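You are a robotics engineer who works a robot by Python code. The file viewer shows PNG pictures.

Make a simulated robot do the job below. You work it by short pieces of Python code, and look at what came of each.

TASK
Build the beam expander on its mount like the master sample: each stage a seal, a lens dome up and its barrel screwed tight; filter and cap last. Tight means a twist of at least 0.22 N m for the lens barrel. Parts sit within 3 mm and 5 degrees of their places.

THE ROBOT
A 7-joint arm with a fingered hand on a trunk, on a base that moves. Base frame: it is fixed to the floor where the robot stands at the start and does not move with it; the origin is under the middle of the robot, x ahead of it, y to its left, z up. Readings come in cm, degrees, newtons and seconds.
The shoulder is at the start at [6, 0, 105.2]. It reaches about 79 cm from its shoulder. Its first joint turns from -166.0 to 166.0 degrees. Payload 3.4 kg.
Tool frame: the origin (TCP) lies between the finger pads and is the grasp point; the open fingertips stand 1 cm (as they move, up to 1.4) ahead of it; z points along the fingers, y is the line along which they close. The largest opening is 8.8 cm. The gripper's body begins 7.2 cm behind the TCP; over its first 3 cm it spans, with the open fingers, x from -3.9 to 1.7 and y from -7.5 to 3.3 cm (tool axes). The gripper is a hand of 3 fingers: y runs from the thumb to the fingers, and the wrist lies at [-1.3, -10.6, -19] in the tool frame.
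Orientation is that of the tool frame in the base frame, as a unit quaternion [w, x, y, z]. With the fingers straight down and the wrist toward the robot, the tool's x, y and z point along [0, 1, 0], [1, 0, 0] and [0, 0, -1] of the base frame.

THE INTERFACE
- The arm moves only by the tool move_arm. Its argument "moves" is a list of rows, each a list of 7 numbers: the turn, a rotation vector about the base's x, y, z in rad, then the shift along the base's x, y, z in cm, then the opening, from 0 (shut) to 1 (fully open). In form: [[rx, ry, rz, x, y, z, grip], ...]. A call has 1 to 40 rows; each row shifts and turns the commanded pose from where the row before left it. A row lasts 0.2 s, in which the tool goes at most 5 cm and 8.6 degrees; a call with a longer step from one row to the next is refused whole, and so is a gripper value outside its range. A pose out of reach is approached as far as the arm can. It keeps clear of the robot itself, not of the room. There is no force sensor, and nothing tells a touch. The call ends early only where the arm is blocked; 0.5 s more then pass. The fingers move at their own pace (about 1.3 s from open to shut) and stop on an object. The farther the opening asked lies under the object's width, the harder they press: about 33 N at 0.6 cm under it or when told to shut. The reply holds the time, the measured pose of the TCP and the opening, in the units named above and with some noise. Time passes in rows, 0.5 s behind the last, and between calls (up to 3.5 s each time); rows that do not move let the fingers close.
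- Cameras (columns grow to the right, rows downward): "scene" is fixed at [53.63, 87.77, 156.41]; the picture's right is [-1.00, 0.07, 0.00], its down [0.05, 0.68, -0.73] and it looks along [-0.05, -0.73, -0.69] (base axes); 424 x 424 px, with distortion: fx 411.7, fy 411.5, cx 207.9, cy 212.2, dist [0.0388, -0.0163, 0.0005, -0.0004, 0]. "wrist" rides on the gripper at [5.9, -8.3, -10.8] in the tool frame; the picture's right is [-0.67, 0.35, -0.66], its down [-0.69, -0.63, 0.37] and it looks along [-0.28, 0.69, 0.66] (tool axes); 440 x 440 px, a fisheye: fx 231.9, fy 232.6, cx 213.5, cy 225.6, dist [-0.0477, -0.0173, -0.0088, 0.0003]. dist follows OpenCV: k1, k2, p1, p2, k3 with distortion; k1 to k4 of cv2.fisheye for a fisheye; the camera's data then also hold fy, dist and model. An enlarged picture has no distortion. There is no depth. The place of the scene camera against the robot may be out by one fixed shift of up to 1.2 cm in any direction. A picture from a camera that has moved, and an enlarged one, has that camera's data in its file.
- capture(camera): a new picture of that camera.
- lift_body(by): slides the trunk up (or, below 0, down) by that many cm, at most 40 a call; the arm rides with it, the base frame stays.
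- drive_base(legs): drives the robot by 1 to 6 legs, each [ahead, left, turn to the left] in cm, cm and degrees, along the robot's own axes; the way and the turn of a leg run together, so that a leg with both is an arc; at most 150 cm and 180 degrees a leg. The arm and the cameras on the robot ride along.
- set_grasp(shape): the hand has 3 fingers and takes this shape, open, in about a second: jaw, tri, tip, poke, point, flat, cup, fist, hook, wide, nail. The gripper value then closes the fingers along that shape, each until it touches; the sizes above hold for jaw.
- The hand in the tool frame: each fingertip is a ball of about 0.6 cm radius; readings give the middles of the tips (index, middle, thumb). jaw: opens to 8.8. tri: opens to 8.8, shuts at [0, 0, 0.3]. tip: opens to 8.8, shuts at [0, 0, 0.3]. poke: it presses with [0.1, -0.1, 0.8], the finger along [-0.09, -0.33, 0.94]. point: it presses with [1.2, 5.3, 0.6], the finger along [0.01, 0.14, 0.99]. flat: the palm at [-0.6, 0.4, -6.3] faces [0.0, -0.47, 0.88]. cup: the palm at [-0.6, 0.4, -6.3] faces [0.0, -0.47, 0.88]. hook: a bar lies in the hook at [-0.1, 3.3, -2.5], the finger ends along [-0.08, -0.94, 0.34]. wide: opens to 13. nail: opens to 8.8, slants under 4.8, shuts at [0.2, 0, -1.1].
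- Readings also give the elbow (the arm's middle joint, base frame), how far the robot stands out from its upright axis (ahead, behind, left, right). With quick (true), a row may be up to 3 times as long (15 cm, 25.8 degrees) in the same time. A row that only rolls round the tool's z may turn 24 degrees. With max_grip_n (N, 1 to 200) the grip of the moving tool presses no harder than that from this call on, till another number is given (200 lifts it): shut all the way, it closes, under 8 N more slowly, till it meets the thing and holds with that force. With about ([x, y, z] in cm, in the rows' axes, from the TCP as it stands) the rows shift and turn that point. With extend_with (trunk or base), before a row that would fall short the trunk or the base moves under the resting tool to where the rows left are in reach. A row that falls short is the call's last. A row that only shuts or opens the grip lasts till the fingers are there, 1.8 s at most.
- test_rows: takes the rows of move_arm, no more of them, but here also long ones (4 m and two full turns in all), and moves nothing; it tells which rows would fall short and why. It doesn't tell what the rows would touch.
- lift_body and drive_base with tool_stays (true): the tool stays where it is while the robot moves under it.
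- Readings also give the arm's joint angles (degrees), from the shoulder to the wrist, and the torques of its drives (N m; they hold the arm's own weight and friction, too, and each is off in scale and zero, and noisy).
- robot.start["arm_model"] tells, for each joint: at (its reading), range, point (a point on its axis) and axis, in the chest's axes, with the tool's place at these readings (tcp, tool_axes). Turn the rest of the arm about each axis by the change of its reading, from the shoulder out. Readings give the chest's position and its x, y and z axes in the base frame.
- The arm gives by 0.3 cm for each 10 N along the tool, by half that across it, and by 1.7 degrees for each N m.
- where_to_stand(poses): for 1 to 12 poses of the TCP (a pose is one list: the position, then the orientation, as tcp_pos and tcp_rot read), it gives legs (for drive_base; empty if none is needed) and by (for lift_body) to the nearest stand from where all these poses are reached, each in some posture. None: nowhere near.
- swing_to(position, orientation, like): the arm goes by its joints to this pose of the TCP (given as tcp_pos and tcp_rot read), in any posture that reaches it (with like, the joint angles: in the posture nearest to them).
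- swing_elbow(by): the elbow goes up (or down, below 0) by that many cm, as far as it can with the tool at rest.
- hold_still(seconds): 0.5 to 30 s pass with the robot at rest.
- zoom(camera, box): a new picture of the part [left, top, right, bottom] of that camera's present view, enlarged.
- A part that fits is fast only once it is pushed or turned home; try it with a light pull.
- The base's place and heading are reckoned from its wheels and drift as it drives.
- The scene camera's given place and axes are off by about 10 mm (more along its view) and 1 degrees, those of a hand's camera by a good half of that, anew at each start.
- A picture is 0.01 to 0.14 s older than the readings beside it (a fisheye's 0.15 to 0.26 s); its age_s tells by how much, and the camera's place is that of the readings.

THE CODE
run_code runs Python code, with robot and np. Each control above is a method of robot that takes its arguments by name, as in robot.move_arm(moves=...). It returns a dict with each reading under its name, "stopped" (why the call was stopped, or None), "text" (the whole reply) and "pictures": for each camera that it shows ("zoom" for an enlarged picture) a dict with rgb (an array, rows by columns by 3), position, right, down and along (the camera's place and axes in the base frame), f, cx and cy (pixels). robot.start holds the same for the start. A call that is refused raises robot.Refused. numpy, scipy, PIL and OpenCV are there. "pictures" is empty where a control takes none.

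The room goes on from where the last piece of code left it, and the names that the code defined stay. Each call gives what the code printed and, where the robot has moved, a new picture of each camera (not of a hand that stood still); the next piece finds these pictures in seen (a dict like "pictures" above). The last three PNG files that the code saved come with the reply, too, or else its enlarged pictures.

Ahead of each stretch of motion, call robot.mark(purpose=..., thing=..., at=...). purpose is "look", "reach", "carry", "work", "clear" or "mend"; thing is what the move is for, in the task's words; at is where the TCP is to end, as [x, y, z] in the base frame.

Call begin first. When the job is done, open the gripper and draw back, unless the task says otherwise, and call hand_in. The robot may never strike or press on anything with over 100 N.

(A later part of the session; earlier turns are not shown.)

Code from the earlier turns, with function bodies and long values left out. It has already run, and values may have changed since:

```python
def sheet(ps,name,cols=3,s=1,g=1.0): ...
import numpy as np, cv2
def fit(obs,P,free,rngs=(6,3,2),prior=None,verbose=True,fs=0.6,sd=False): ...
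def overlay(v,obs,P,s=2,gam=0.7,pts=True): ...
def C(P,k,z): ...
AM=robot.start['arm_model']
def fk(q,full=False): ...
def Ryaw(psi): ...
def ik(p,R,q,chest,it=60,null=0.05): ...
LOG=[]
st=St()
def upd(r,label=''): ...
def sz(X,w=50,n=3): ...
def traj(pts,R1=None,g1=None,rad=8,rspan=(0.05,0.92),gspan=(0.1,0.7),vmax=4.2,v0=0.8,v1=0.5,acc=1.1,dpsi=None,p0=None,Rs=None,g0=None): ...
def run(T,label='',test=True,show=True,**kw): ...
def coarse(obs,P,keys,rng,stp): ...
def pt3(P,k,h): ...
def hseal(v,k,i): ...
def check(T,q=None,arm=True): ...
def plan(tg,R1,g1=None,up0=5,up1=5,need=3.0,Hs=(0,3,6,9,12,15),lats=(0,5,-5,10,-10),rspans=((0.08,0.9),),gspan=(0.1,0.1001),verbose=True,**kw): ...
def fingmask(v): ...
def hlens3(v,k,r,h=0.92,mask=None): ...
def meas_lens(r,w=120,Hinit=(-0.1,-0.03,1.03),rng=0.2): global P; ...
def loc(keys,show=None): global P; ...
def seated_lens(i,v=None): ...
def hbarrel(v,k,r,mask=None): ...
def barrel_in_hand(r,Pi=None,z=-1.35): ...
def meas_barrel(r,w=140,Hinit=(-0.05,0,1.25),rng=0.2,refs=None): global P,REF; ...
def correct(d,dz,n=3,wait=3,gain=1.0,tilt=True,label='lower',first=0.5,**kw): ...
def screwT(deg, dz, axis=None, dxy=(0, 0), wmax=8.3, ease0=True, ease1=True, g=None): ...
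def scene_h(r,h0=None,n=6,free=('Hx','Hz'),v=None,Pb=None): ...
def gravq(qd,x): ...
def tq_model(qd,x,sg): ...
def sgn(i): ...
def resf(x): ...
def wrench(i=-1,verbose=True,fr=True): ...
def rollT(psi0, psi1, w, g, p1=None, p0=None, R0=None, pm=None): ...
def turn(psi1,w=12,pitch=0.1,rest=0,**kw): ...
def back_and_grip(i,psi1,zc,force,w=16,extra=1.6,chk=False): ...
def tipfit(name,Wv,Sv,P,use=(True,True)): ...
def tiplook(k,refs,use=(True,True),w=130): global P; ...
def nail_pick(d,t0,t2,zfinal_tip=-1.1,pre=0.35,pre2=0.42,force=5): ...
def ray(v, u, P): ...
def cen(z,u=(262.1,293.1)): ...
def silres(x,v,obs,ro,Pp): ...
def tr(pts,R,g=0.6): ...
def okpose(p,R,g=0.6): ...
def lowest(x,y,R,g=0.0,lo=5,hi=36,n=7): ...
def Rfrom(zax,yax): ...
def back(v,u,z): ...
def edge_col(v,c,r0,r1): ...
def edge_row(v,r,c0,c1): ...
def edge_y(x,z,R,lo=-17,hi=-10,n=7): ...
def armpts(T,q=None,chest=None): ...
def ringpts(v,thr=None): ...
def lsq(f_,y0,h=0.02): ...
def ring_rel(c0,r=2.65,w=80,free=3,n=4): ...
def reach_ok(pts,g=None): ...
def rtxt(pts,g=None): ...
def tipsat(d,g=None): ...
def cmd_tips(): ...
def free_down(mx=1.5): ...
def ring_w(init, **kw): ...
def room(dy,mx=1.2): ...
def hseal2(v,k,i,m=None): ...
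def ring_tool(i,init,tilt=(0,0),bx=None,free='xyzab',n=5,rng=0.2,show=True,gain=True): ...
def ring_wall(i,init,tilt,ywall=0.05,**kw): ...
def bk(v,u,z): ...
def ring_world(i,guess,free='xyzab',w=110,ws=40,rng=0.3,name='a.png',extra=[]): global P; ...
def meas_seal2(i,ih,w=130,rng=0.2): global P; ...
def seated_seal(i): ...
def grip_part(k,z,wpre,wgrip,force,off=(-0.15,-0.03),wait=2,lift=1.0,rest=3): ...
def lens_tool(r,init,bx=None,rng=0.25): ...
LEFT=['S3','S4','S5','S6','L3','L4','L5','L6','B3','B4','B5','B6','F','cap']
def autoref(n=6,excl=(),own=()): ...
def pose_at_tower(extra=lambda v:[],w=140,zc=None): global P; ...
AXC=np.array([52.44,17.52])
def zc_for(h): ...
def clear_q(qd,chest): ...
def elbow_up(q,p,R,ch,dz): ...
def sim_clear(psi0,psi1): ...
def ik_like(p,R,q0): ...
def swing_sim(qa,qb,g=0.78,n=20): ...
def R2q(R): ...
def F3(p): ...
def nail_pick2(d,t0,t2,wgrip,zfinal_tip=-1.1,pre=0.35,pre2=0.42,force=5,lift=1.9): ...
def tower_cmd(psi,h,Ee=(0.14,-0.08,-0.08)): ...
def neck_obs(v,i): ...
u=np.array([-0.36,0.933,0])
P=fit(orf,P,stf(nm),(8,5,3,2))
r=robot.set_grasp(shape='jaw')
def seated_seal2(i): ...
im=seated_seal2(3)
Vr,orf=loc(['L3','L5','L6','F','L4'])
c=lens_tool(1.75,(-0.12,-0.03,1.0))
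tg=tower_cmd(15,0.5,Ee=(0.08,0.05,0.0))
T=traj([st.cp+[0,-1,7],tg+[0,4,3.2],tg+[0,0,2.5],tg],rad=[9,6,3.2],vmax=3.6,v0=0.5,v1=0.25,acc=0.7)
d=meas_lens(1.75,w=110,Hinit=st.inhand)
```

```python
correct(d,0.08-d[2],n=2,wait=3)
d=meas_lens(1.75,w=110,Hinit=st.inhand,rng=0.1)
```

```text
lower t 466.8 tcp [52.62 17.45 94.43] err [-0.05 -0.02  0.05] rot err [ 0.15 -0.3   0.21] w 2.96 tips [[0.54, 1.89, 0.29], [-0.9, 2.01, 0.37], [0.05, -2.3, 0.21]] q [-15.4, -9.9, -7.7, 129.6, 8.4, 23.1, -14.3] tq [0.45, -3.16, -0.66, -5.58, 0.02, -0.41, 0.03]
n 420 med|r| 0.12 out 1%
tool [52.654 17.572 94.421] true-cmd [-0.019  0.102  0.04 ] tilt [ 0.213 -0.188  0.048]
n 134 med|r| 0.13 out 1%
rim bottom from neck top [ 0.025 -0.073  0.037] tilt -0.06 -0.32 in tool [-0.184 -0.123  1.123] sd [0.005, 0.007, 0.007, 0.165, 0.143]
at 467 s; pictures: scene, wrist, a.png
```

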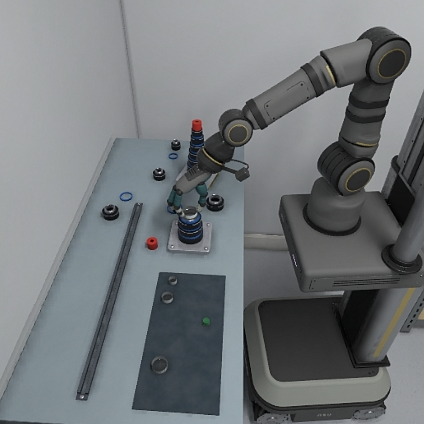

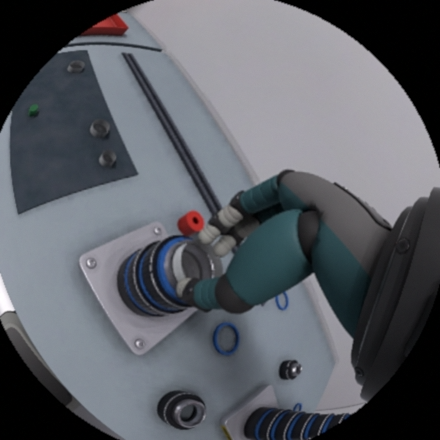

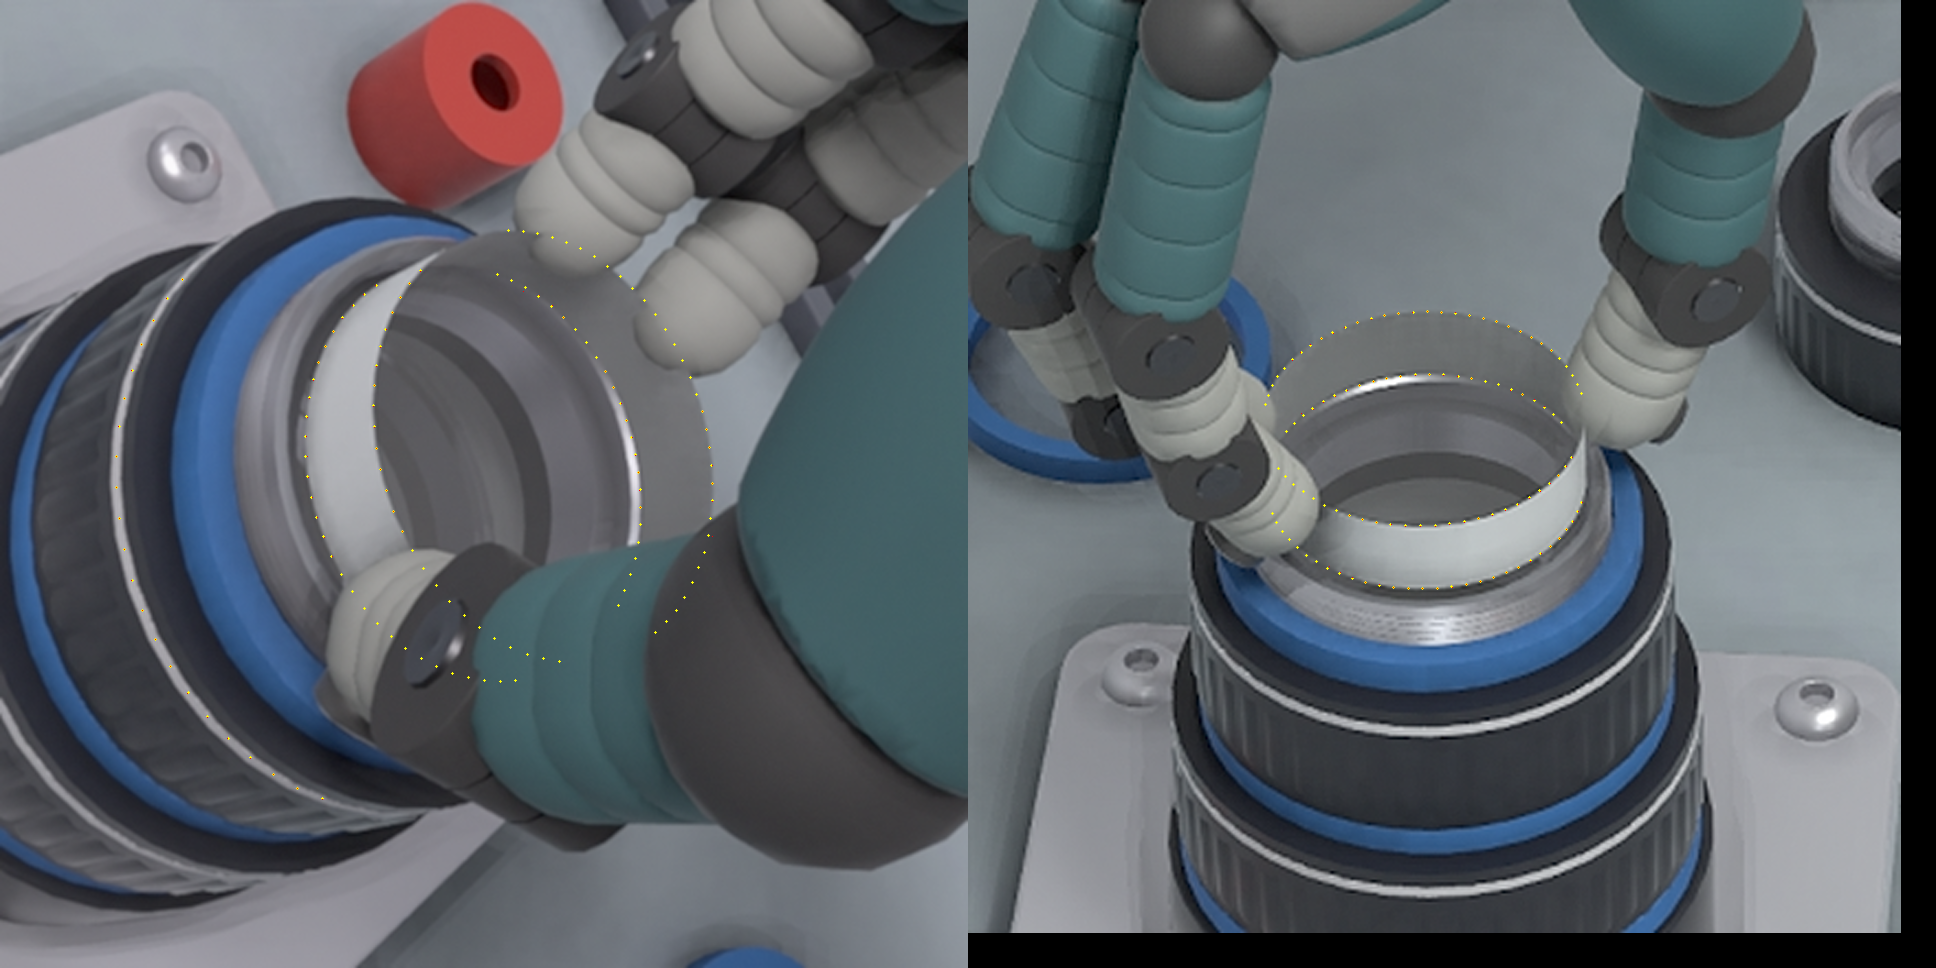

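```python
correct(d*np.array([0.8,0.8,1]),-0.22-d[2],n=3,wait=3,tilt=False,first=0.34);wrench()
d=meas_lens(1.75,w=110,Hinit=st.inhand,rng=0.1)
```

```text
lower t 468.6 tcp [52.58 17.49 94.22] err [-0.07 -0.04  0.1 ] rot err [ 0.08 -0.39  0.21] w 2.68 tips [[0.38, 1.71, 0.32], [-0.93, 1.8, 0.32], [-0.03, -2.13, 0.22]] q [-15.5, -9.6, -7.6, 129.8, 8.5, 22.6, -14.3] tq [0.84, -2.67, -1.14, -4.98, -0.1, -0.3, -0.11]
154 lower excess [ 0.47  0.81 -0.43  0.42 -0.13  0.19 -0.11] F [ 0.1 -1.2 -1.5] M [0.033 0.041 0.084] sd [0.58 0.36 0.59 0.07 0.08 0.07]
n 420 med|r| 0.12 out 1%
tool [52.648 17.673 94.186] true-cmd [-0.004  0.144  0.061] tilt [ 0.195 -0.211  0.069]
n 95 med|r| 0.26 out 9%
rim bottom from neck top [-0.011 -0.044 -0.214] tilt -0.03 -0.28 in tool [-0.245 -0.171  1.138] sd [0.007, 0.01, 0.01, 0.195, 0.179]
at 469 s; pictures: scene, wrist, a.png
```

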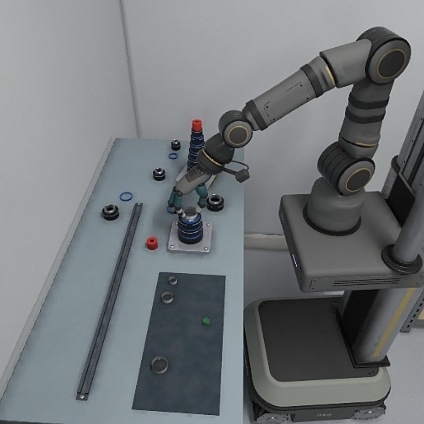

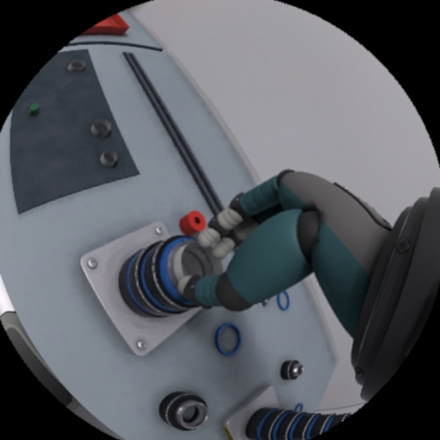

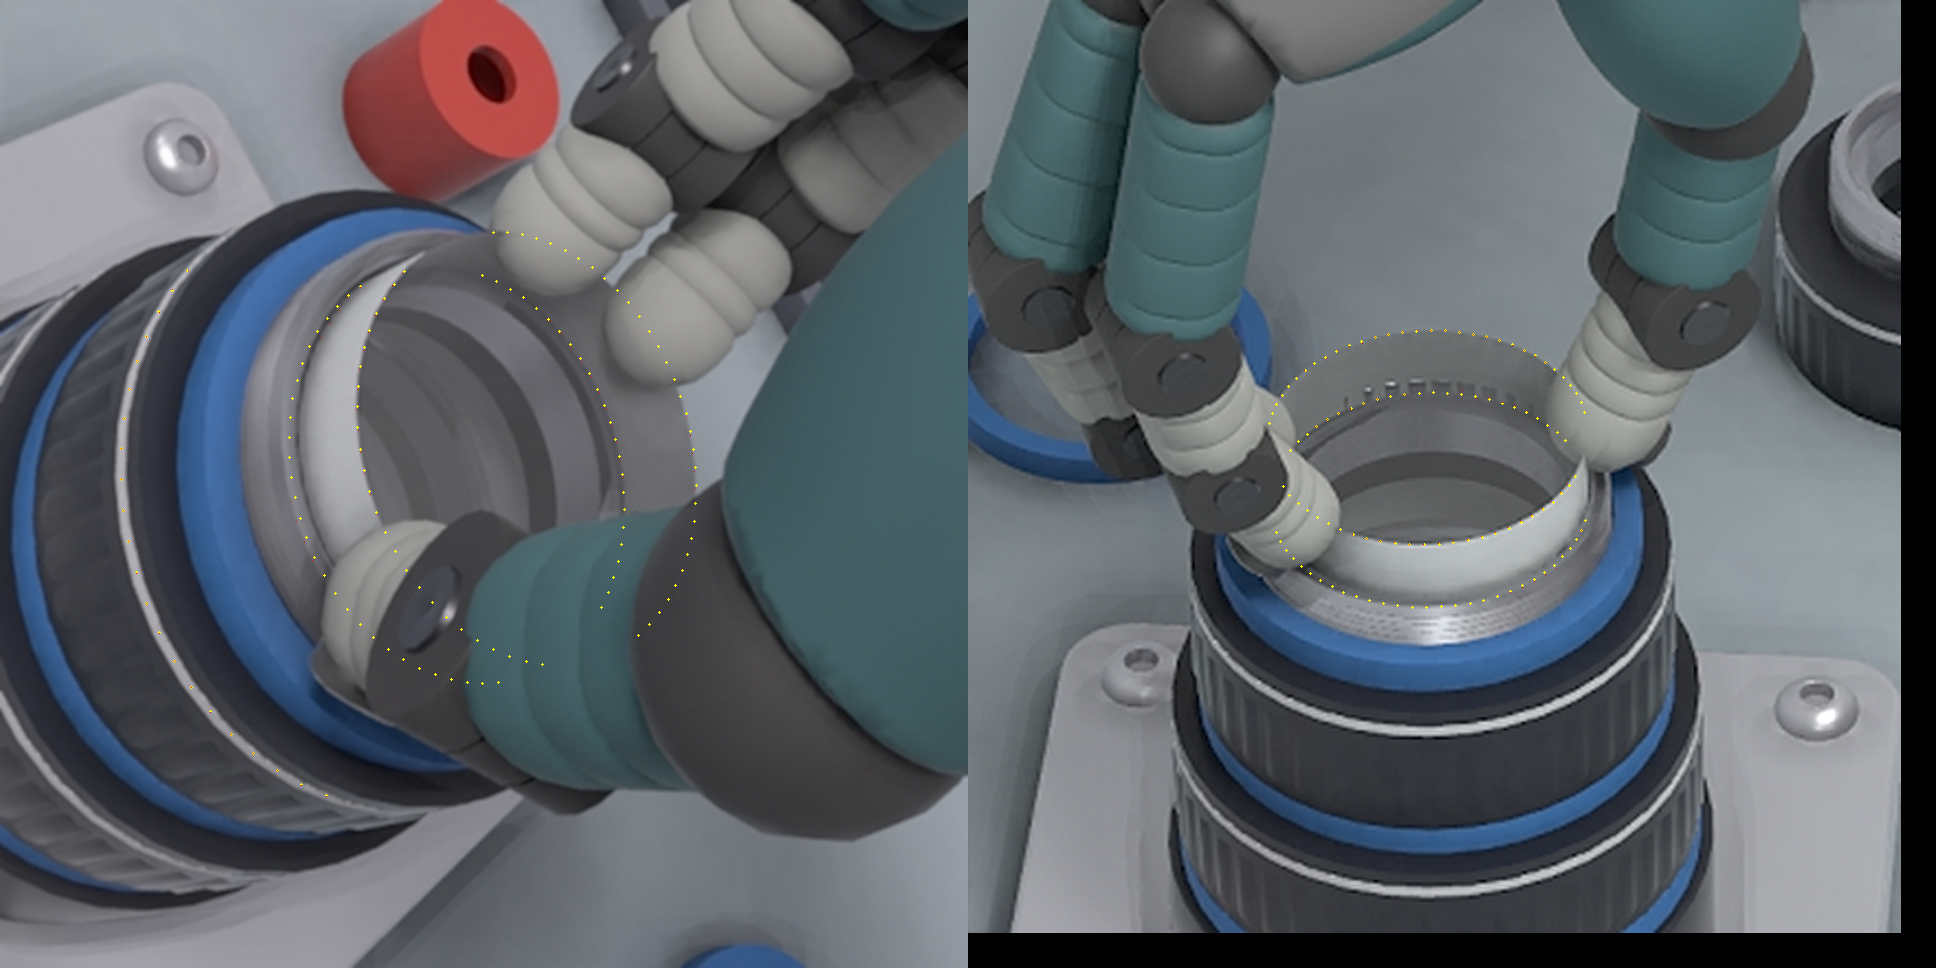

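```python
st.tower=P['Tz']+0.85+0.9;sv=st.held;st.held=0
for psi in range(-90,100,15):
    p=C(P,'B3',86.3);R=Ryaw(psi)
    q,e,el=ik(p,R,st.q,st.chest,80,null=0.03)
    res,who,_=check([(p,R,5.9/8.8)],q=q)
    print(psi,round(e,3),np.degrees(q).round(0),res,who)
st.held=sv
for stg in (3,4,5,6):
  for dz in (0,4,8,11):
    ch=st.chest+[0,0,dz];p=np.r_[AXC,94.3+2.15*(stg-3)];o=[]
    for psi,q0 in ((-172,[-36,43,-36,76,15,104,164]),(-150,[-36,43,-36,76,15,104,150]),(0,[0,0,0,130,0,20,0]),(120,[57,65,86,95,-30,76,-82]),(150,[44,58,78,82,-21,96,-107])):
        q,e,el=ik(p,Ryaw(psi),np.radians(q0),ch,60,null=0.0);o.append((psi,round(e,3),int(np.degrees(q[1])),int(np.degrees(q[5]))))
    print(stg,dz,o)
```

```text
-90 0.0 [ 17.   6.  30. 130. -45.  63. 131.] {'master': 4.3, 'tower': 1.2, 'wall': 26.9, 'reach': 30.5, 'j6': 62.9, 'elz': 125.1} {'master': (0, 5), 'wall': (0, 13), 'tower': (0, 13)}
-75 0.0 [ 21.  -0.  33. 137. -49.  53. 121.] {'master': 4.4, 'tower': 1.4, 'wall': 29.6, 'reach': 27.7, 'j6': 52.9, 'elz': 125.5} {'master': (0, 5), 'wall': (0, 13), 'tower': (0, 13)}
-60 0.0 [ 25.  -7.  35. 143. -51.  41. 109.] {'master': 4.2, 'tower': 2.7, 'wall': 29.4, 'reach': 25.2, 'j6': 40.8, 'elz': 125.7} {'master': (0, 6), 'wall': (0, 5), 'tower': (0, 13)}
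-45 0.023 [ 31. -13.  36. 147. -50.  27.  93.] {'master': 4.3, 'tower': 5.1, 'wall': 28.7, 'reach': 23.0, 'j6': 26.9, 'elz': 125.5} {'master': (0, 6), 'wall': (0, 5), 'tower': (0, 13)}
-30 0.143 [ 33. -17.  31. 147. -39.  14.  65.] {'master': 5.0, 'tower': 7.7, 'wall': 28.4, 'reach': 21.5, 'j6': 14.0, 'elz': 125.2} {'master': (0, 6), 'wall': (0, 5), 'tower': (0, 13)}
-15 0.189 [ 17. -17.   8. 147. -16.   8.  22.] {'master': 6.1, 'tower': 8.2, 'wall': 28.3, 'reach': 21.0, 'j6': 7.5, 'elz': 125.4} {'master': (0, 6), 'wall': (0, 5), 'tower': (0, 5)}
0 0.145 [-12. -17. -27. 147.  15.   8. -30.] {'master': 7.4, 'tower': 6.9, 'wall': 28.3, 'reach': 21.5, 'j6': 8.1, 'elz': 125.3} {'master': (0, 6), 'wall': (0, 6), 'tower': (0, 5)}
15 0.026 [-25. -15. -45. 147.  40.  16. -73.] {'master': 7.5, 'tower': 5.8, 'wall': 28.2, 'reach': 23.0, 'j6': 16.4, 'elz': 125.2} {'master': (0, 10), 'wall': (0, 6), 'tower': (0, 5)}
30 0.0 [-20.  -8. -45. 143.  52.  31. -98.] {'master': 6.1, 'tower': 5.0, 'wall': 28.6, 'reach': 25.1, 'j6': 31.1, 'elz': 125.6} {'master': (0, 11), 'wall': (0, 6), 'tower': (0, 5)}
45 0.0 [ -14.   -1.  -42.  137.   54.   45. -113.] {'master': 4.3, 'tower': 4.6, 'wall': 29.2, 'reach': 27.7, 'j6': 45.1, 'elz': 125.5} {'master': (0, 11), 'wall': (0, 6), 'tower': (0, 5)}
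60 0.0 [  -9.    6.  -38.  131.   51.   57. -123.] {'master': 2.7, 'tower': 4.9, 'wall': 30.2, 'reach': 30.5, 'j6': 56.7, 'elz': 125.1} {'master': (0, 11), 'wall': (0, 6), 'tower': (0, 5)}
75 0.0 [  -5.   12.  -33.  124.   47.   66. -132.] {'master': 0.5, 'tower': 4.6, 'wall': 29.5, 'reach': 33.1, 'j6': 65.9, 'elz': 124.4} {'master': (0, 12), 'wall': (0, 11), 'tower': (0, 6)}
90 0.0 [  -1.   16.  -29.  118.   42.   73. -140.] {'master': -1.5, 'tower': 4.8, 'wall': 27.3, 'reach': 35.6, 'j6': 73.2, 'elz': 123.6} {'master': (0, 12), 'wall': (0, 12), 'tower': (0, 6)}
3 0 [(-172, np.float64(0.0), 38, -35), (-150, np.float64(0.581), 54, -65), (0, np.float64(0.0), 66, 56), (120, np.float64(2.36), -24, 115), (150, np.float64(0.396), 0, 115)]
3 4 [(-172, np.float64(0.0), 43, -32), (-150, np.float64(0.004), 46, -43), (0, np.float64(0.0), 68, 50), (120, np.float64(2.449), -30, 115), (150, np.float64(0.346), -5, 115)]
3 8 [(-172, np.float64(0.0), 47, -29), (-150, np.float64(0.0), 52, -41), (0, np.float64(0.0), 68, 41), (120, np.float64(2.533), -32, 115), (150, np.float64(0.319), -11, 115)]
3 11 [(-172, np.float64(0.0), 50, -27), (-150, np.float64(0.0), 53, -36), (0, np.float64(0.0), 66, 34), (120, np.float64(2.609), -31, 115), (150, np.float64(0.311), -16, 115)]
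4 0 [(-172, np.float64(0.0), 35, -37), (-150, np.float64(0.508), 49, -62), (0, np.float64(0.0), 64, 59), (120, np.float64(2.287), -17, 115), (150, np.float64(0.435), 3, 115)]
4 4 [(-172, np.float64(0.0), 40, -34), (-150, np.float64(0.617), 58, -66), (0, np.float64(0.0), 67, 53), (120, np.float64(2.395), -27, 115), (150, np.float64(0.37), -2, 115)]
4 8 [(-172, np.float64(0.0), 45, -31), (-150, np.float64(0.002), 50, -43), (0, np.float64(0.0), 68, 46), (120, np.float64(2.491), -31, 115), (150, np.float64(0.331), -8, 115)]
4 11 [(-172, np.float64(0.0), 48, -29), (-150, np.float64(0.0), 52, -40), (0, np.float64(0.0), 68, 40), (120, np.float64(2.549), -32, 115), (150, np.float64(0.315), -13, 115)]
5 0 [(-172, np.float64(0.0), 32, -38), (-150, np.float64(0.156), 35, -49), (0, np.float64(0.0), 61, 62), (120, np.float64(2.198), -1, 111), (150, np.float64(0.485), 6, 115)]
5 4 [(-172, np.float64(0.0), 38, -35), (-150, np.float64(0.574), 53, -65), (0, np.float64(0.0), 65, 57), (120, np.float64(2.354), -23, 115), (150, np.float64(0.401), 0, 115)]
5 8 [(-172, np.float64(0.0), 43, -33), (-150, np.float64(0.005), 46, -43), (0, np.float64(0.0), 68, 50), (120, np.float64(2.442), -30, 115), (150, np.float64(0.349), -5, 115)]
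5 11 [(-172, np.float64(0.0), 46, -30), (-150, np.float64(0.0), 51, -43), (0, np.float64(0.0), 68, 44), (120, np.float64(2.508), -32, 115), (150, np.float64(0.325), -9, 115)]
6 0 [(-172, np.float64(0.001), 27, -38), (-150, np.float64(0.199), 32, -50), (0, np.float64(0.0), 59, 64), (120, np.float64(2.005), 18, 99), (150, np.float64(0.501), 9, 115)]
6 4 [(-172, np.float64(0.0), 35, -37), (-150, np.float64(0.38), 44, -54), (0, np.float64(0.0), 63, 59), (120, np.float64(2.283), -16, 115), (150, np.float64(0.441), 3, 115)]
6 8 [(-172, np.float64(0.0), 40, -34), (-150, np.float64(0.614), 57, -66), (0, np.float64(0.0), 67, 54), (120, np.float64(2.388), -27, 115), (150, np.float64(0.374), -2, 115)]
6 11 [(-172, np.float64(0.0), 44, -32), (-150, np.float64(0.004), 47, -43), (0, np.float64(0.0), 68, 49), (120, np.float64(2.462), -30, 115), (150, np.float64(0.341), -6, 115)]
at 469 s; pictures: none, as the robot has not moved
```

```python
print(AXC,st.chest,st.p)
q,e,el=ik(np.r_[AXC,94.3],Ryaw(0),st.q,st.chest,60,null=0.0);print(np.degrees(q),e)
q,e,el=ik(np.r_[AXC,94.3],Ryaw(0),np.radians([0,0,0,130,0,20,0]),st.chest,60,null=0.0);print(np.degrees(q),e)
```

```text
[52.44 17.52] [ 9.04 10.05 99.45] [52.58 17.49 94.22]
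[  8.986  33.165 -72.503 147.     40.782  86.707 -60.78 ] 1.4472836272328373
[122.247  41.898  23.538 147.    -71.206 -53.371 103.316] 1.5868273595867746
at 469 s; pictures: none, as the robot has not moved
```

```python
print(AM.keys())
J=AM['joints'] if 'joints' in AM else None
print(J[0] if J else AM)
q0=np.radians([j['at'] for j in J])
print(fk(st.q)[0]+st.chest,st.p, [(fk(np.radians(LOG[j][1]['joint angles']))[0]+np.array(LOG[j][1]['chest position'])-np.array(LOG[j][1]['tcp_pos'])).round(2) for j in (56,120,139)])
# which globals do the helpers read? guard them against clobbering
import types,builtins
used=set()
def names(c):
    s=set(c.co_names)
    for k in c.co_consts:
        if isinstance(k,types.CodeType): s|=names(k)
    return s
import dis
def gl(c):
    s={i.argval for i in dis.get_instructions(c) if i.opname=='LOAD_GLOBAL'}
    for k in c.co_consts:
        if isinstance(k,types.CodeType): s|=gl(k)
    return s
for n,f in list(globals().items()):
    if isinstance(f,types.FunctionType) and f.__globals__ is globals(): used|=gl(f.__code__)
    if isinstance(f,type) and f.__module__ in('builtins','__main__',None,globals().get('__name__')):
        for m in vars(f).values():
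            if isinstance(m,types.FunctionType): used|=gl(m.__code__)
G=globals();print(sorted(n for n in used if n in G and not callable(G[n]) and not isinstance(G[n],types.ModuleType)))
print(sorted(n for n in used if n in G and callable(G[n]) and len(n)<=4))
```

```text
dict_keys(['at', 'range', 'point', 'axis', 'slides', 'tcp', 'tool_axes'])
{'at': [-86.38, 6.48, -12.73, 79.9, -34.15, 83.41, 74.72], 'range': [[-164.0, 164.0], [-84.0, 118.0], [-147.0, 147.0], [2.0, 147.0], [-164.0, 164.0], [-115.0, 115.0], [-172.0, 172.0]], 'point': [[6.07, -0.1, -15.32], [6.08, -0.11, 0.03], [6.14, 0.76, 7.79], [7.25, 6.06, 25.53], [9.87, 15.39, 29.61], [15.74, 35.63, 31.02], [19.95, 35.63, 25.43]], 'axis': [[-0.0007, 0.0011, -1.0], [-0.998, 0.0631, 0.0008], [0.0079, 0.1116, 0.9937], [-0.9597, 0.2801, -0.0239], [0.2781, 0.9582, 0.0667], [-0.7709, 0.264, -0.5797], [0.6012, 0.0009, -0.7991]], 'slides': [False, False, False, False, False, False, False], 'tcp': [26.32, 36.92, 12.03], 'tool_axes': [[-0.0001, 1.0, 0.0011], [1.0, 0.0001, -0.0007], [-0.0007, 0.0011, -1.0]]}
Traceback (most recent call last):
  File "code210", line 5, in <module>
    q0=np.radians([j['at'] for j in J])
                                    ^
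TypeError: 'NoneType' object is not iterable
at 469 s; pictures: none, as the robot has not moved
```

```python
q0=np.radians(AM['at'])
print(fk(st.q)[0]+st.chest,st.p, [(fk(np.radians(LOG[j][1]['joint angles']))[0]+np.array(LOG[j][1]['chest position'])-np.array(LOG[j][1]['tcp_pos'])).round(2) for j in (56,120,139)])
import types,dis
def gl_(c):
    s={i.argval for i in dis.get_instructions(c) if i.opname=='LOAD_GLOBAL'}
    for k in c.co_consts:
        if isinstance(k,types.CodeType): s|=gl_(k)
    return s
used_=set()
for n_,f_ in list(globals().items()):
    if isinstance(f_,types.FunctionType) and f_.__globals__ is globals(): used_|=gl_(f_.__code__)
    if isinstance(f_,type):
        for m_ in vars(f_).values():
            if isinstance(m_,types.FunctionType) and m_.__globals__ is globals(): used_|=gl_(m_.__code__)
G_=globals();print(sorted(n for n in used_ if n in G_ and not callable(G_[n]) and not isinstance(G_[n],types.ModuleType)))
print(sorted(n for n in used_ if n in G_ and callable(G_[n]) and len(n)<=4))
def table():
  for stg in (3,4,5,6):
    for dz in (0,4,8,11):
        ch=st.chest+[0,0,dz];p=np.r_[AXC,94.3+2.15*(stg-3)];o=[]
        for psi,qi in ((-172,[-36,43,-36,76,15,104,164]),(-150,[-36,43,-36,76,15,104,150]),(0,[0,0,0,130,0,20,0]),(120,[57,65,86,95,-30,76,-82]),(150,[44,58,78,82,-21,96,-107])):
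            q,e,el=ik(p,Ryaw(psi),np.radians(qi),ch,60,null=0.0);o.append((psi,round(float(e),3),int(np.degrees(q[1])),int(np.degrees(q[5]))))
        print(stg,dz,o)
table()
```

```text
[52.61  17.506 94.122] [52.58 17.49 94.22] [array([ 0.11, -0.05, -0.09]), array([ 0.  , -0.12, -0.01]), array([ 0.05, -0.06,  0.13])]
['AM', 'AX', 'AXC', 'A_', 'GX', 'HANDPOLY', 'LEFT', 'LIM', 'LOG', 'P', 'PT', 'R0', 'RA', 'REF', 'RN', 'RO', 'Rdown', 'SDT', 'SF', 'T0', 'WD', 'WN', 'b', 'b0f', 'c_', 'cam', 'fr', 'free', 'names', 'ob_', 'prior', 'q0', 'robot', 'st', 'stops', 'sx', 'th', 'tips', 'x', 'x0']
['Arc', 'BArc', 'Ball', 'C', 'Pt', 'Rc', 'Rot', 'Ryaw', 'Seg', 'Spy', 'back', 'big', 'chan', 'circ', 'fit', 'fk', 'g', 'gl_', 'ik', 'lsq', 'nrm', 'onz', 'pf', 'plan', 'proj', 'pt3', 'q2R', 'rtxt', 'run', 'rv', 'sgn', 'stf', 'sz', 'tb', 'tipw', 'tr', 'traj', 'upd', 'vray', 'wbox', 'wz', 'xy', 'zavg']
3 0 [(-172, 0.0, 40, 113), (-150, 0.0, 38, 108), (0, 0.0, -10, 24), (120, 0.0, 63, 87), (150, 0.0, 58, 103)]
3 4 [(-172, 0.0, 42, 107), (-150, 0.0, 41, 102), (0, 0.0, -5, 17), (120, 0.0, 66, 82), (150, 0.0, 61, 98)]
3 8 [(-172, 0.0, 46, 101), (-150, 0.0, 44, 97), (0, 0.0, 0, 10), (120, 0.0, 69, 78), (150, 0.0, 64, 94)]
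3 11 [(-172, 0.0, 49, 98), (-150, 0.0, 47, 93), (0, 0.0, 5, 6), (120, 0.0, 71, 75), (150, 0.0, 66, 91)]
4 0 [(-172, 0.025, 38, 115), (-150, 0.0, 37, 112), (0, 0.0, -12, 28), (120, 0.0, 61, 89), (150, 0.0, 57, 106)]
4 4 [(-172, 0.0, 41, 110), (-150, 0.0, 39, 105), (0, 0.0, -8, 21), (120, 0.0, 64, 85), (150, 0.0, 59, 101)]
4 8 [(-172, 0.0, 44, 104), (-150, 0.0, 42, 100), (0, 0.0, -3, 13), (120, 0.0, 67, 80), (150, 0.0, 62, 96)]
4 11 [(-172, 0.0, 47, 100), (-150, 0.0, 45, 96), (0, 0.0, 1, 9), (120, 0.0, 69, 77), (150, 0.0, 65, 93)]
5 0 [(-172, 0.105, 37, 115), (-150, 0.012, 36, 115), (0, 0.0, -13, 33), (120, 0.0, 60, 92), (150, 0.0, 55, 109)]
5 4 [(-172, 0.0, 40, 113), (-150, 0.0, 38, 109), (0, 0.0, -10, 25), (120, 0.0, 62, 87), (150, 0.0, 58, 104)]
5 8 [(-172, 0.0, 42, 107), (-150, 0.0, 41, 103), (0, 0.0, -6, 17), (120, 0.0, 65, 83), (150, 0.0, 60, 99)]
5 11 [(-172, 0.0, 45, 103), (-150, 0.0, 43, 99), (0, 0.0, -1, 12), (120, 0.0, 68, 80), (150, 0.0, 63, 95)]
6 0 [(-172, 0.196, 37, 115), (-150, 0.093, 35, 115), (0, 0.0, -14, 37), (120, 0.0, 58, 95), (150, 0.0, 54, 112)]
6 4 [(-172, 0.035, 38, 115), (-150, 0.0, 37, 112), (0, 0.0, -12, 29), (120, 0.0, 61, 90), (150, 0.0, 56, 106)]
6 8 [(-172, 0.0, 41, 110), (-150, 0.0, 39, 106), (0, 0.0, -8, 21), (120, 0.0, 64, 85), (150, 0.0, 59, 101)]
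6 11 [(-172, 0.0, 43, 106), (-150, 0.0, 41, 101), (0, 0.0, -4, 16), (120, 0.0, 66, 82), (150, 0.0, 61, 98)]
at 469 s; pictures: none, as the robot has not moved
```

```python
robot.mark(purpose='clear',thing='lens 3',at=F3(st.cp+[0,0,3]))
run([(st.cp,st.cR,5.2/8.8)],'open',test=False,show=False,max_grip_n=20);st.held=0
robot.mark(purpose='reach',thing='lens barrel 3',at=F3(C(P,'B3',86.33)))
tg=C(P,'B3',89.4)-np.array([0.1,0.0,0])
T=plan(tg,Ryaw(40),6.2/8.8,up0=4,up1=5,need=1.5,gspan=(0.3,0.3001))
print([x[0].round(1).tolist() for x in T])
```

```text
plan rows 8 H,lat,rs (0, 0, (0.08, 0.9)) {'master': 5.3, 'tower': 1.7, 'wall': 23.3, 'reach': 31.6, 'j6': 25.2, 'elz': 124.8} {'master': (7, 11), 'wall': (0, 6), 'tower': (2, 0)} [-32. -14. -56. 137.  36.  39. -91.]
[[52.6, 17.5, 95.3], [51.9, 16.3, 96.9], [50.3, 13.7, 96.8], [48.4, 10.5, 95.9], [46.7, 7.6, 94.3], [45.7, 6.0, 92.2], [45.5, 5.7, 90.3], [45.5, 5.7, 89.4]]
at 470 s; pictures: scene, wrist
```

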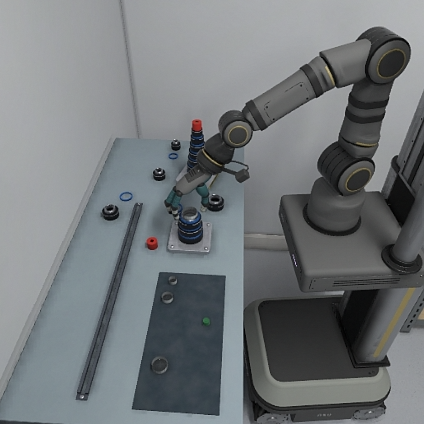

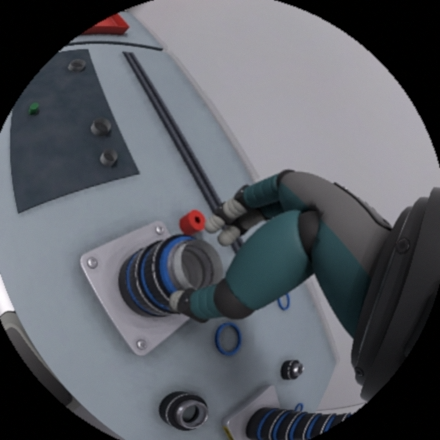

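```python
T=traj([st.cp+[0,0,6],tg+[0,0,7],tg],Ryaw(40),6.2/8.8,rad=[6,8],gspan=(0.3,0.3001),rspan=(0.15,0.9));print(len(T),check(T))
run(T+[T[-1]]*2,'hover B3');st.psi=40
im=seated_lens(3)
Vr,orf=loc(['B3','S4','cap','B5'])
sheet([im]+[overlay(v,orf,P,1.4) for v in Vr.values()],'a.png',3,s=0.7)
```

```text
9 ({'master': 5.3, 'tower': 3.4, 'wall': 23.2, 'reach': 32.2, 'j6': 25.2, 'elz': 124.7}, {'master': (8, 11), 'wall': (0, 6), 'tower': (3, 0)}, array([-33., -14., -57., 137.,  35.,  39., -90.]))
hover B3 t 472.5 tcp [45.76  5.64 89.3 ] err [ 0.22 -0.03 -0.1 ] rot err [-0.2  -0.16  0.1 ] w 6.04 tips [[0.42, 3.63, 0.27], [-0.92, 3.78, 0.27], [-0.02, -3.69, 0.19]] q [-36.5, -14.5, -60.4, 137.2, 34.3, 38.3, -90.3] tq [0.13, -0.59, -0.22, -4.92, 0.36, 0.01, -0.04]
n 56 med|r| 0.08 out 4%
seated lens [-0.002  0.    -0.199] tilt -0.03 -0.11
n 182 med|r| 0.14 out 1%
tool [45.597  5.771 89.439] true-cmd [0.053 0.104 0.039]
at 473 s; pictures: scene, wrist, a.png
```

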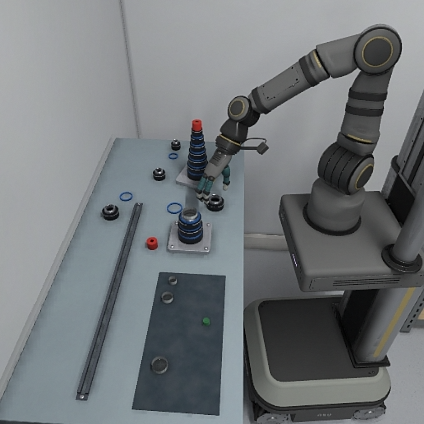

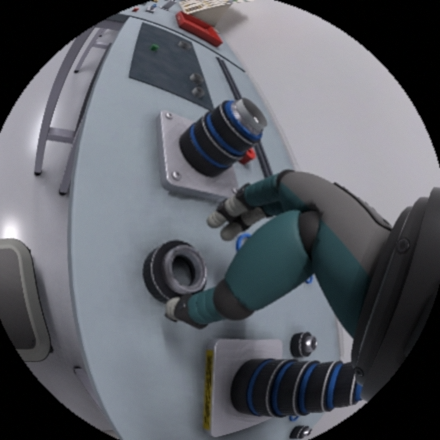

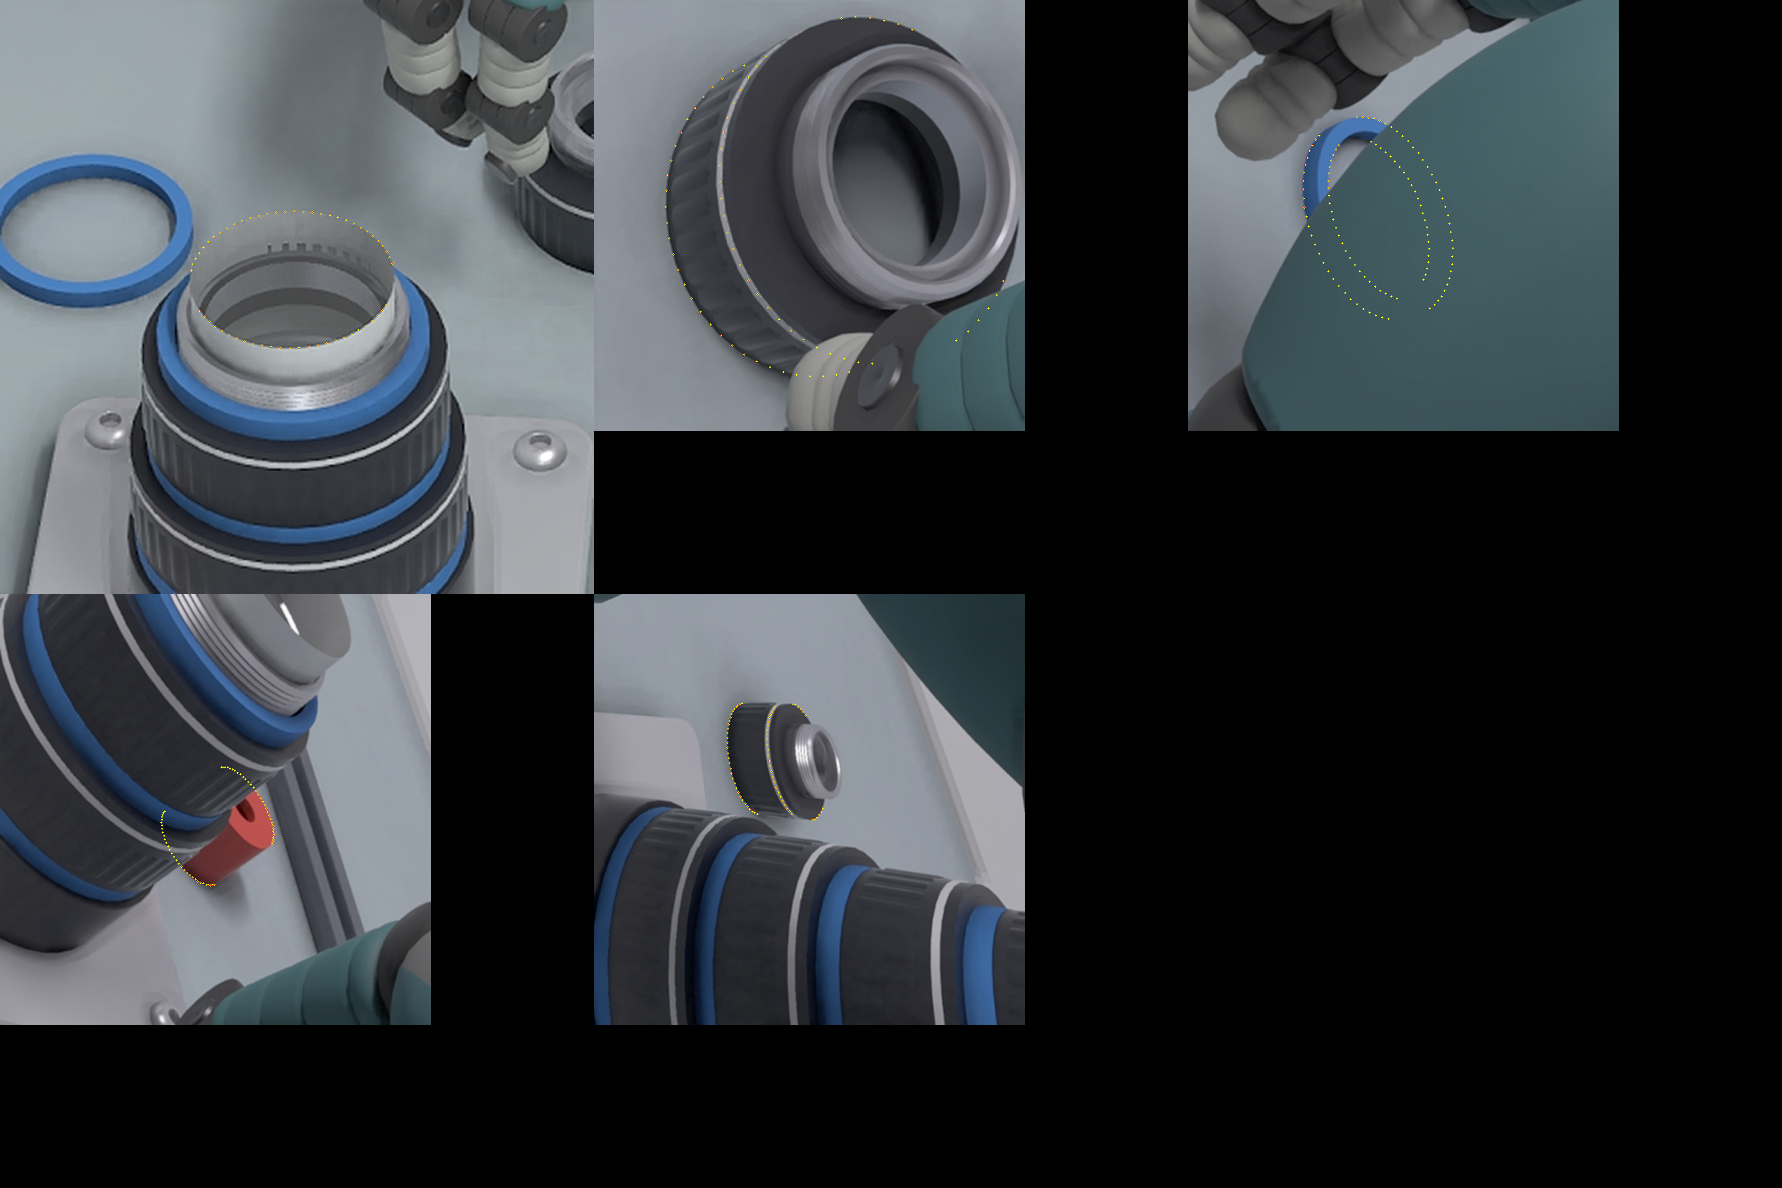

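```python
grip_part('B3',86.33,6.2,3.8,12,off=(-0.12,-0.03),wait=1,rest=1)
st.held=2.35;Pq=barrel_in_hand(2.35,z=-1.25)
st.inhand=np.array([Pq['Hx'],-Pq['Hy'],1.25]);LEFT.remove('B3')
for psi in (120,140):
    tg=tower_cmd(psi,1.15,Ee=(0.1,-0.05,-0.05))
    T=plan(tg,Ryaw(psi),up0=7,up1=2.5,need=2.0,dpsi=psi-40,rspans=((0.08,0.9),(0.25,0.95)))
    print(clear_q(np.degrees(check.q),st.chest))
```

```text
at [45.55  5.73 86.41] w 6.04
grip B3 t 476.9 tcp [45.45  5.79 87.34] err [-0.09  0.12  0.05] rot err [-0.2  -0.16  0.1 ] w 4.01 tips [[0.5, 2.59, 0.35], [-0.86, 2.66, 0.27], [-0.03, -2.72, 0.24]] q [-41.9, -10.8, -67.2, 139.0, 41.9, 36.6, -98.9] tq [0.33, -0.83, -0.23, -4.63, 0.34, 0.17, -0.06]
  in hand [-0.209  0.102 -1.25  -0.444 -0.294]
plan rows 14 H,lat,rs (3, 0, (0.08, 0.9)) {'master': 5.1, 'tower': 5.0, 'wall': 17.5, 'reach': 46.8, 'j6': 37.4, 'elz': 120.5} {'master': (2, 11), 'wall': (13, 12), 'tower': (9, 14)} [ -39.   33.  -55.   88.   51.  102. -140.]
(array([16.3, 16.8, 18. , 19.9, 22. , 24.3, 29.3]), array([ 58.7,   8.9, 114.7]), array([ 39.5,  15.7, 120.6]), array([ 29.2,  17.7, 120.5]))
plan rows 17 H,lat,rs (3, 0, (0.08, 0.9)) {'master': 4.8, 'tower': 4.6, 'wall': 15.3, 'reach': 49.2, 'j6': 37.4, 'elz': 119.0} {'master': (2, 11), 'wall': (16, 12), 'tower': (12, 14)} [ -36.   38.  -51.   79.   45.  110. -155.]
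(array([19.4, 19.2, 19.7, 20.9, 22.4, 24.2, 28. ]), array([ 61.2,  11.6, 114.7]), array([ 41.4,  17.1, 119.6]), array([ 31. ,  18.2, 119. ]))
at 477 s; pictures: scene, wrist, 3024_zoom.png, 3025_zoom.png
```

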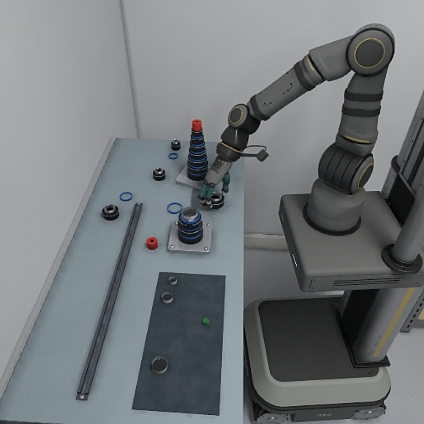

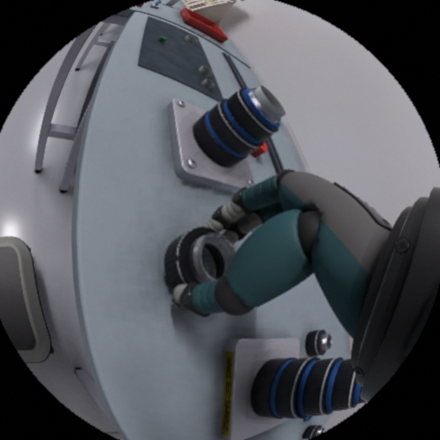

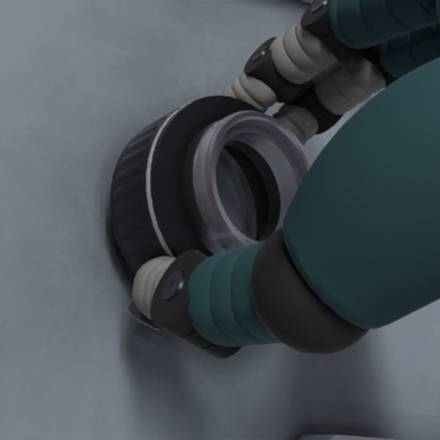

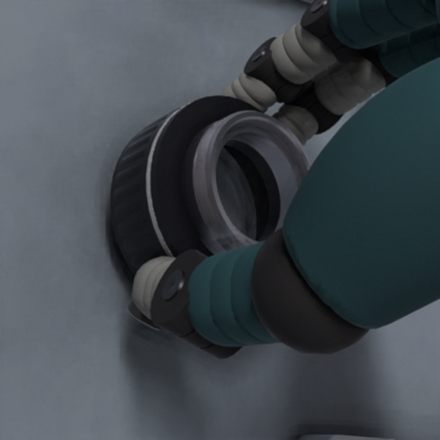

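```python
robot.mark(purpose='carry',thing='lens barrel 3',at=F3(tg-[0,0,1.2]))
r=run(T+[T[-1]]*3,'over tower');st.psi=140
d=meas_barrel(2.35,w=130,Hinit=st.inhand,refs=['cap','S4','L6','L5'])
```

```text
over tower t 482.1 tcp [52.32 17.3  95.75] err [ 0.06 -0.09  0.04] rot err [ 0.04 -0.36 -0.2 ] w 3.99 tips [[0.5, 2.59, 0.35], [-0.96, 2.6, 0.21], [-0.04, -2.68, 0.13]] q [-25.8, 32.0, -34.1, 79.3, 36.9, 105.9, -149.0] tq [0.47, -6.91, -2.02, -4.8, 0.16, 0.48, -0.02]
n 338 med|r| 0.20 out 3%
tool [52.305 17.507 95.717] true-cmd [0.048 0.115 0.007] tilt [-0.058  0.01  -0.351]
n 113 med|r| 0.13 out 1%
barrel bottom from neck top [-0.078  0.219  1.12 ] tilt 0.64 1.05 in tool [-0.235 -0.045  1.337] sd [0.009, 0.008, 0.004, 0.274, 0.173]
at 482 s; pictures: scene, wrist, a.png
```

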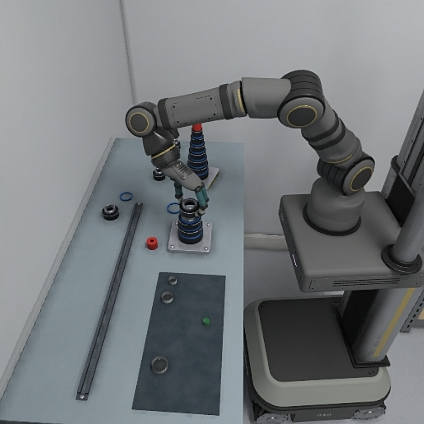

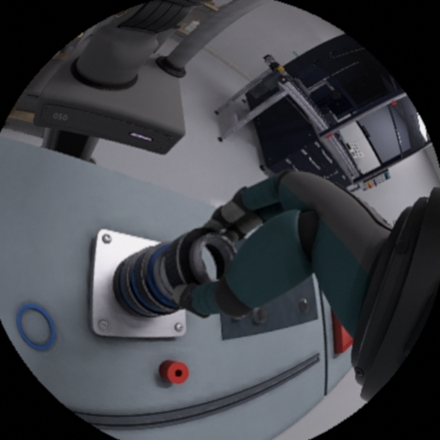

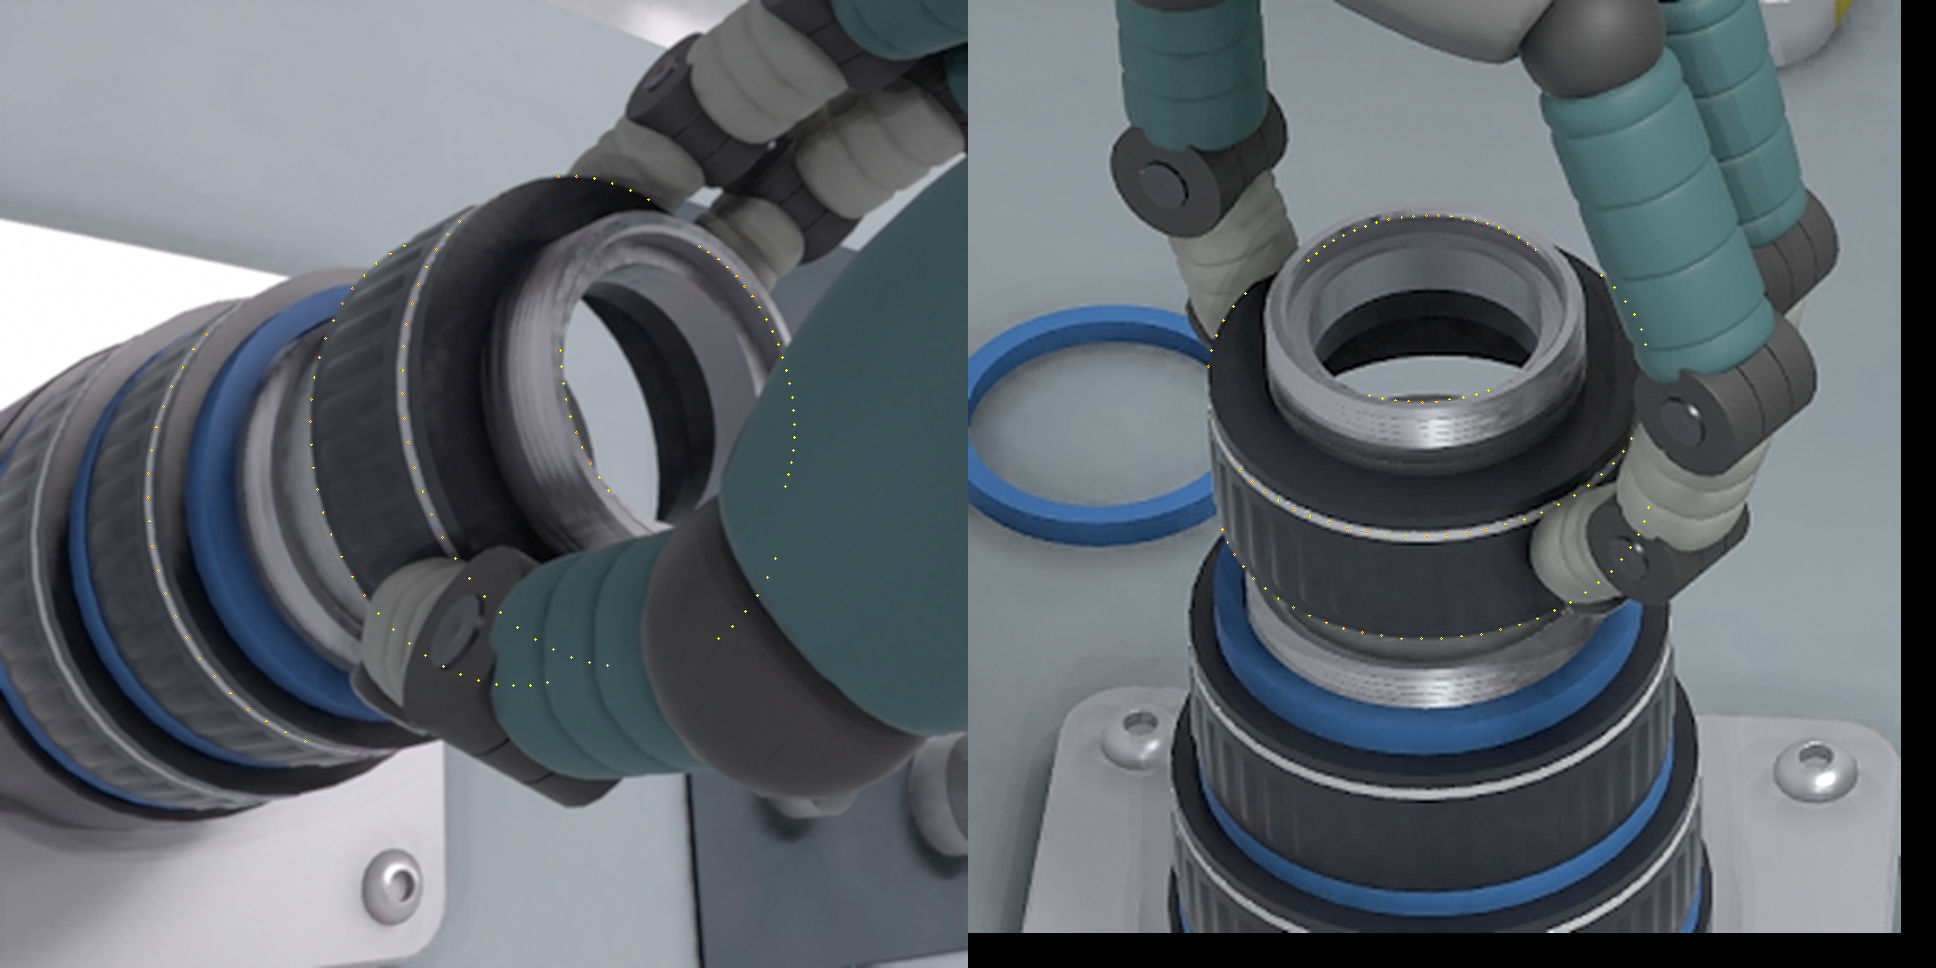

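```python
correct(d,0.1-d[2],n=4,wait=3,first=0.3)
d=meas_barrel(2.35,w=130,Hinit=st.inhand,rng=0.1)
```

```text
lower t 484.1 tcp [52.2  17.15 94.68] err [-0.12  0.   -0.01] rot err [-0.09 -0.05 -0.2 ] w 3.93 tips [[0.5, 2.59, 0.35], [-0.92, 2.66, 0.3], [-0.04, -2.68, 0.13]] q [-25.3, 31.9, -33.8, 81.3, 37.2, 104.1, -150.8] tq [0.36, -6.91, -1.99, -4.94, 0.15, 0.5, 0.0]
n 342 med|r| 0.18 out 3%
tool [52.255 17.303 94.728] true-cmd [-0.065  0.154  0.042] tilt [-0.176  0.071 -0.365]
n 122 med|r| 0.17 out 4%
barrel bottom from neck top [-0.116  0.067  0.108] tilt -0.1 0.55 in tool [-0.257 -0.024  1.365] sd [0.009, 0.008, 0.004, 0.267, 0.171]
at 484 s; pictures: scene, wrist, a.png
```

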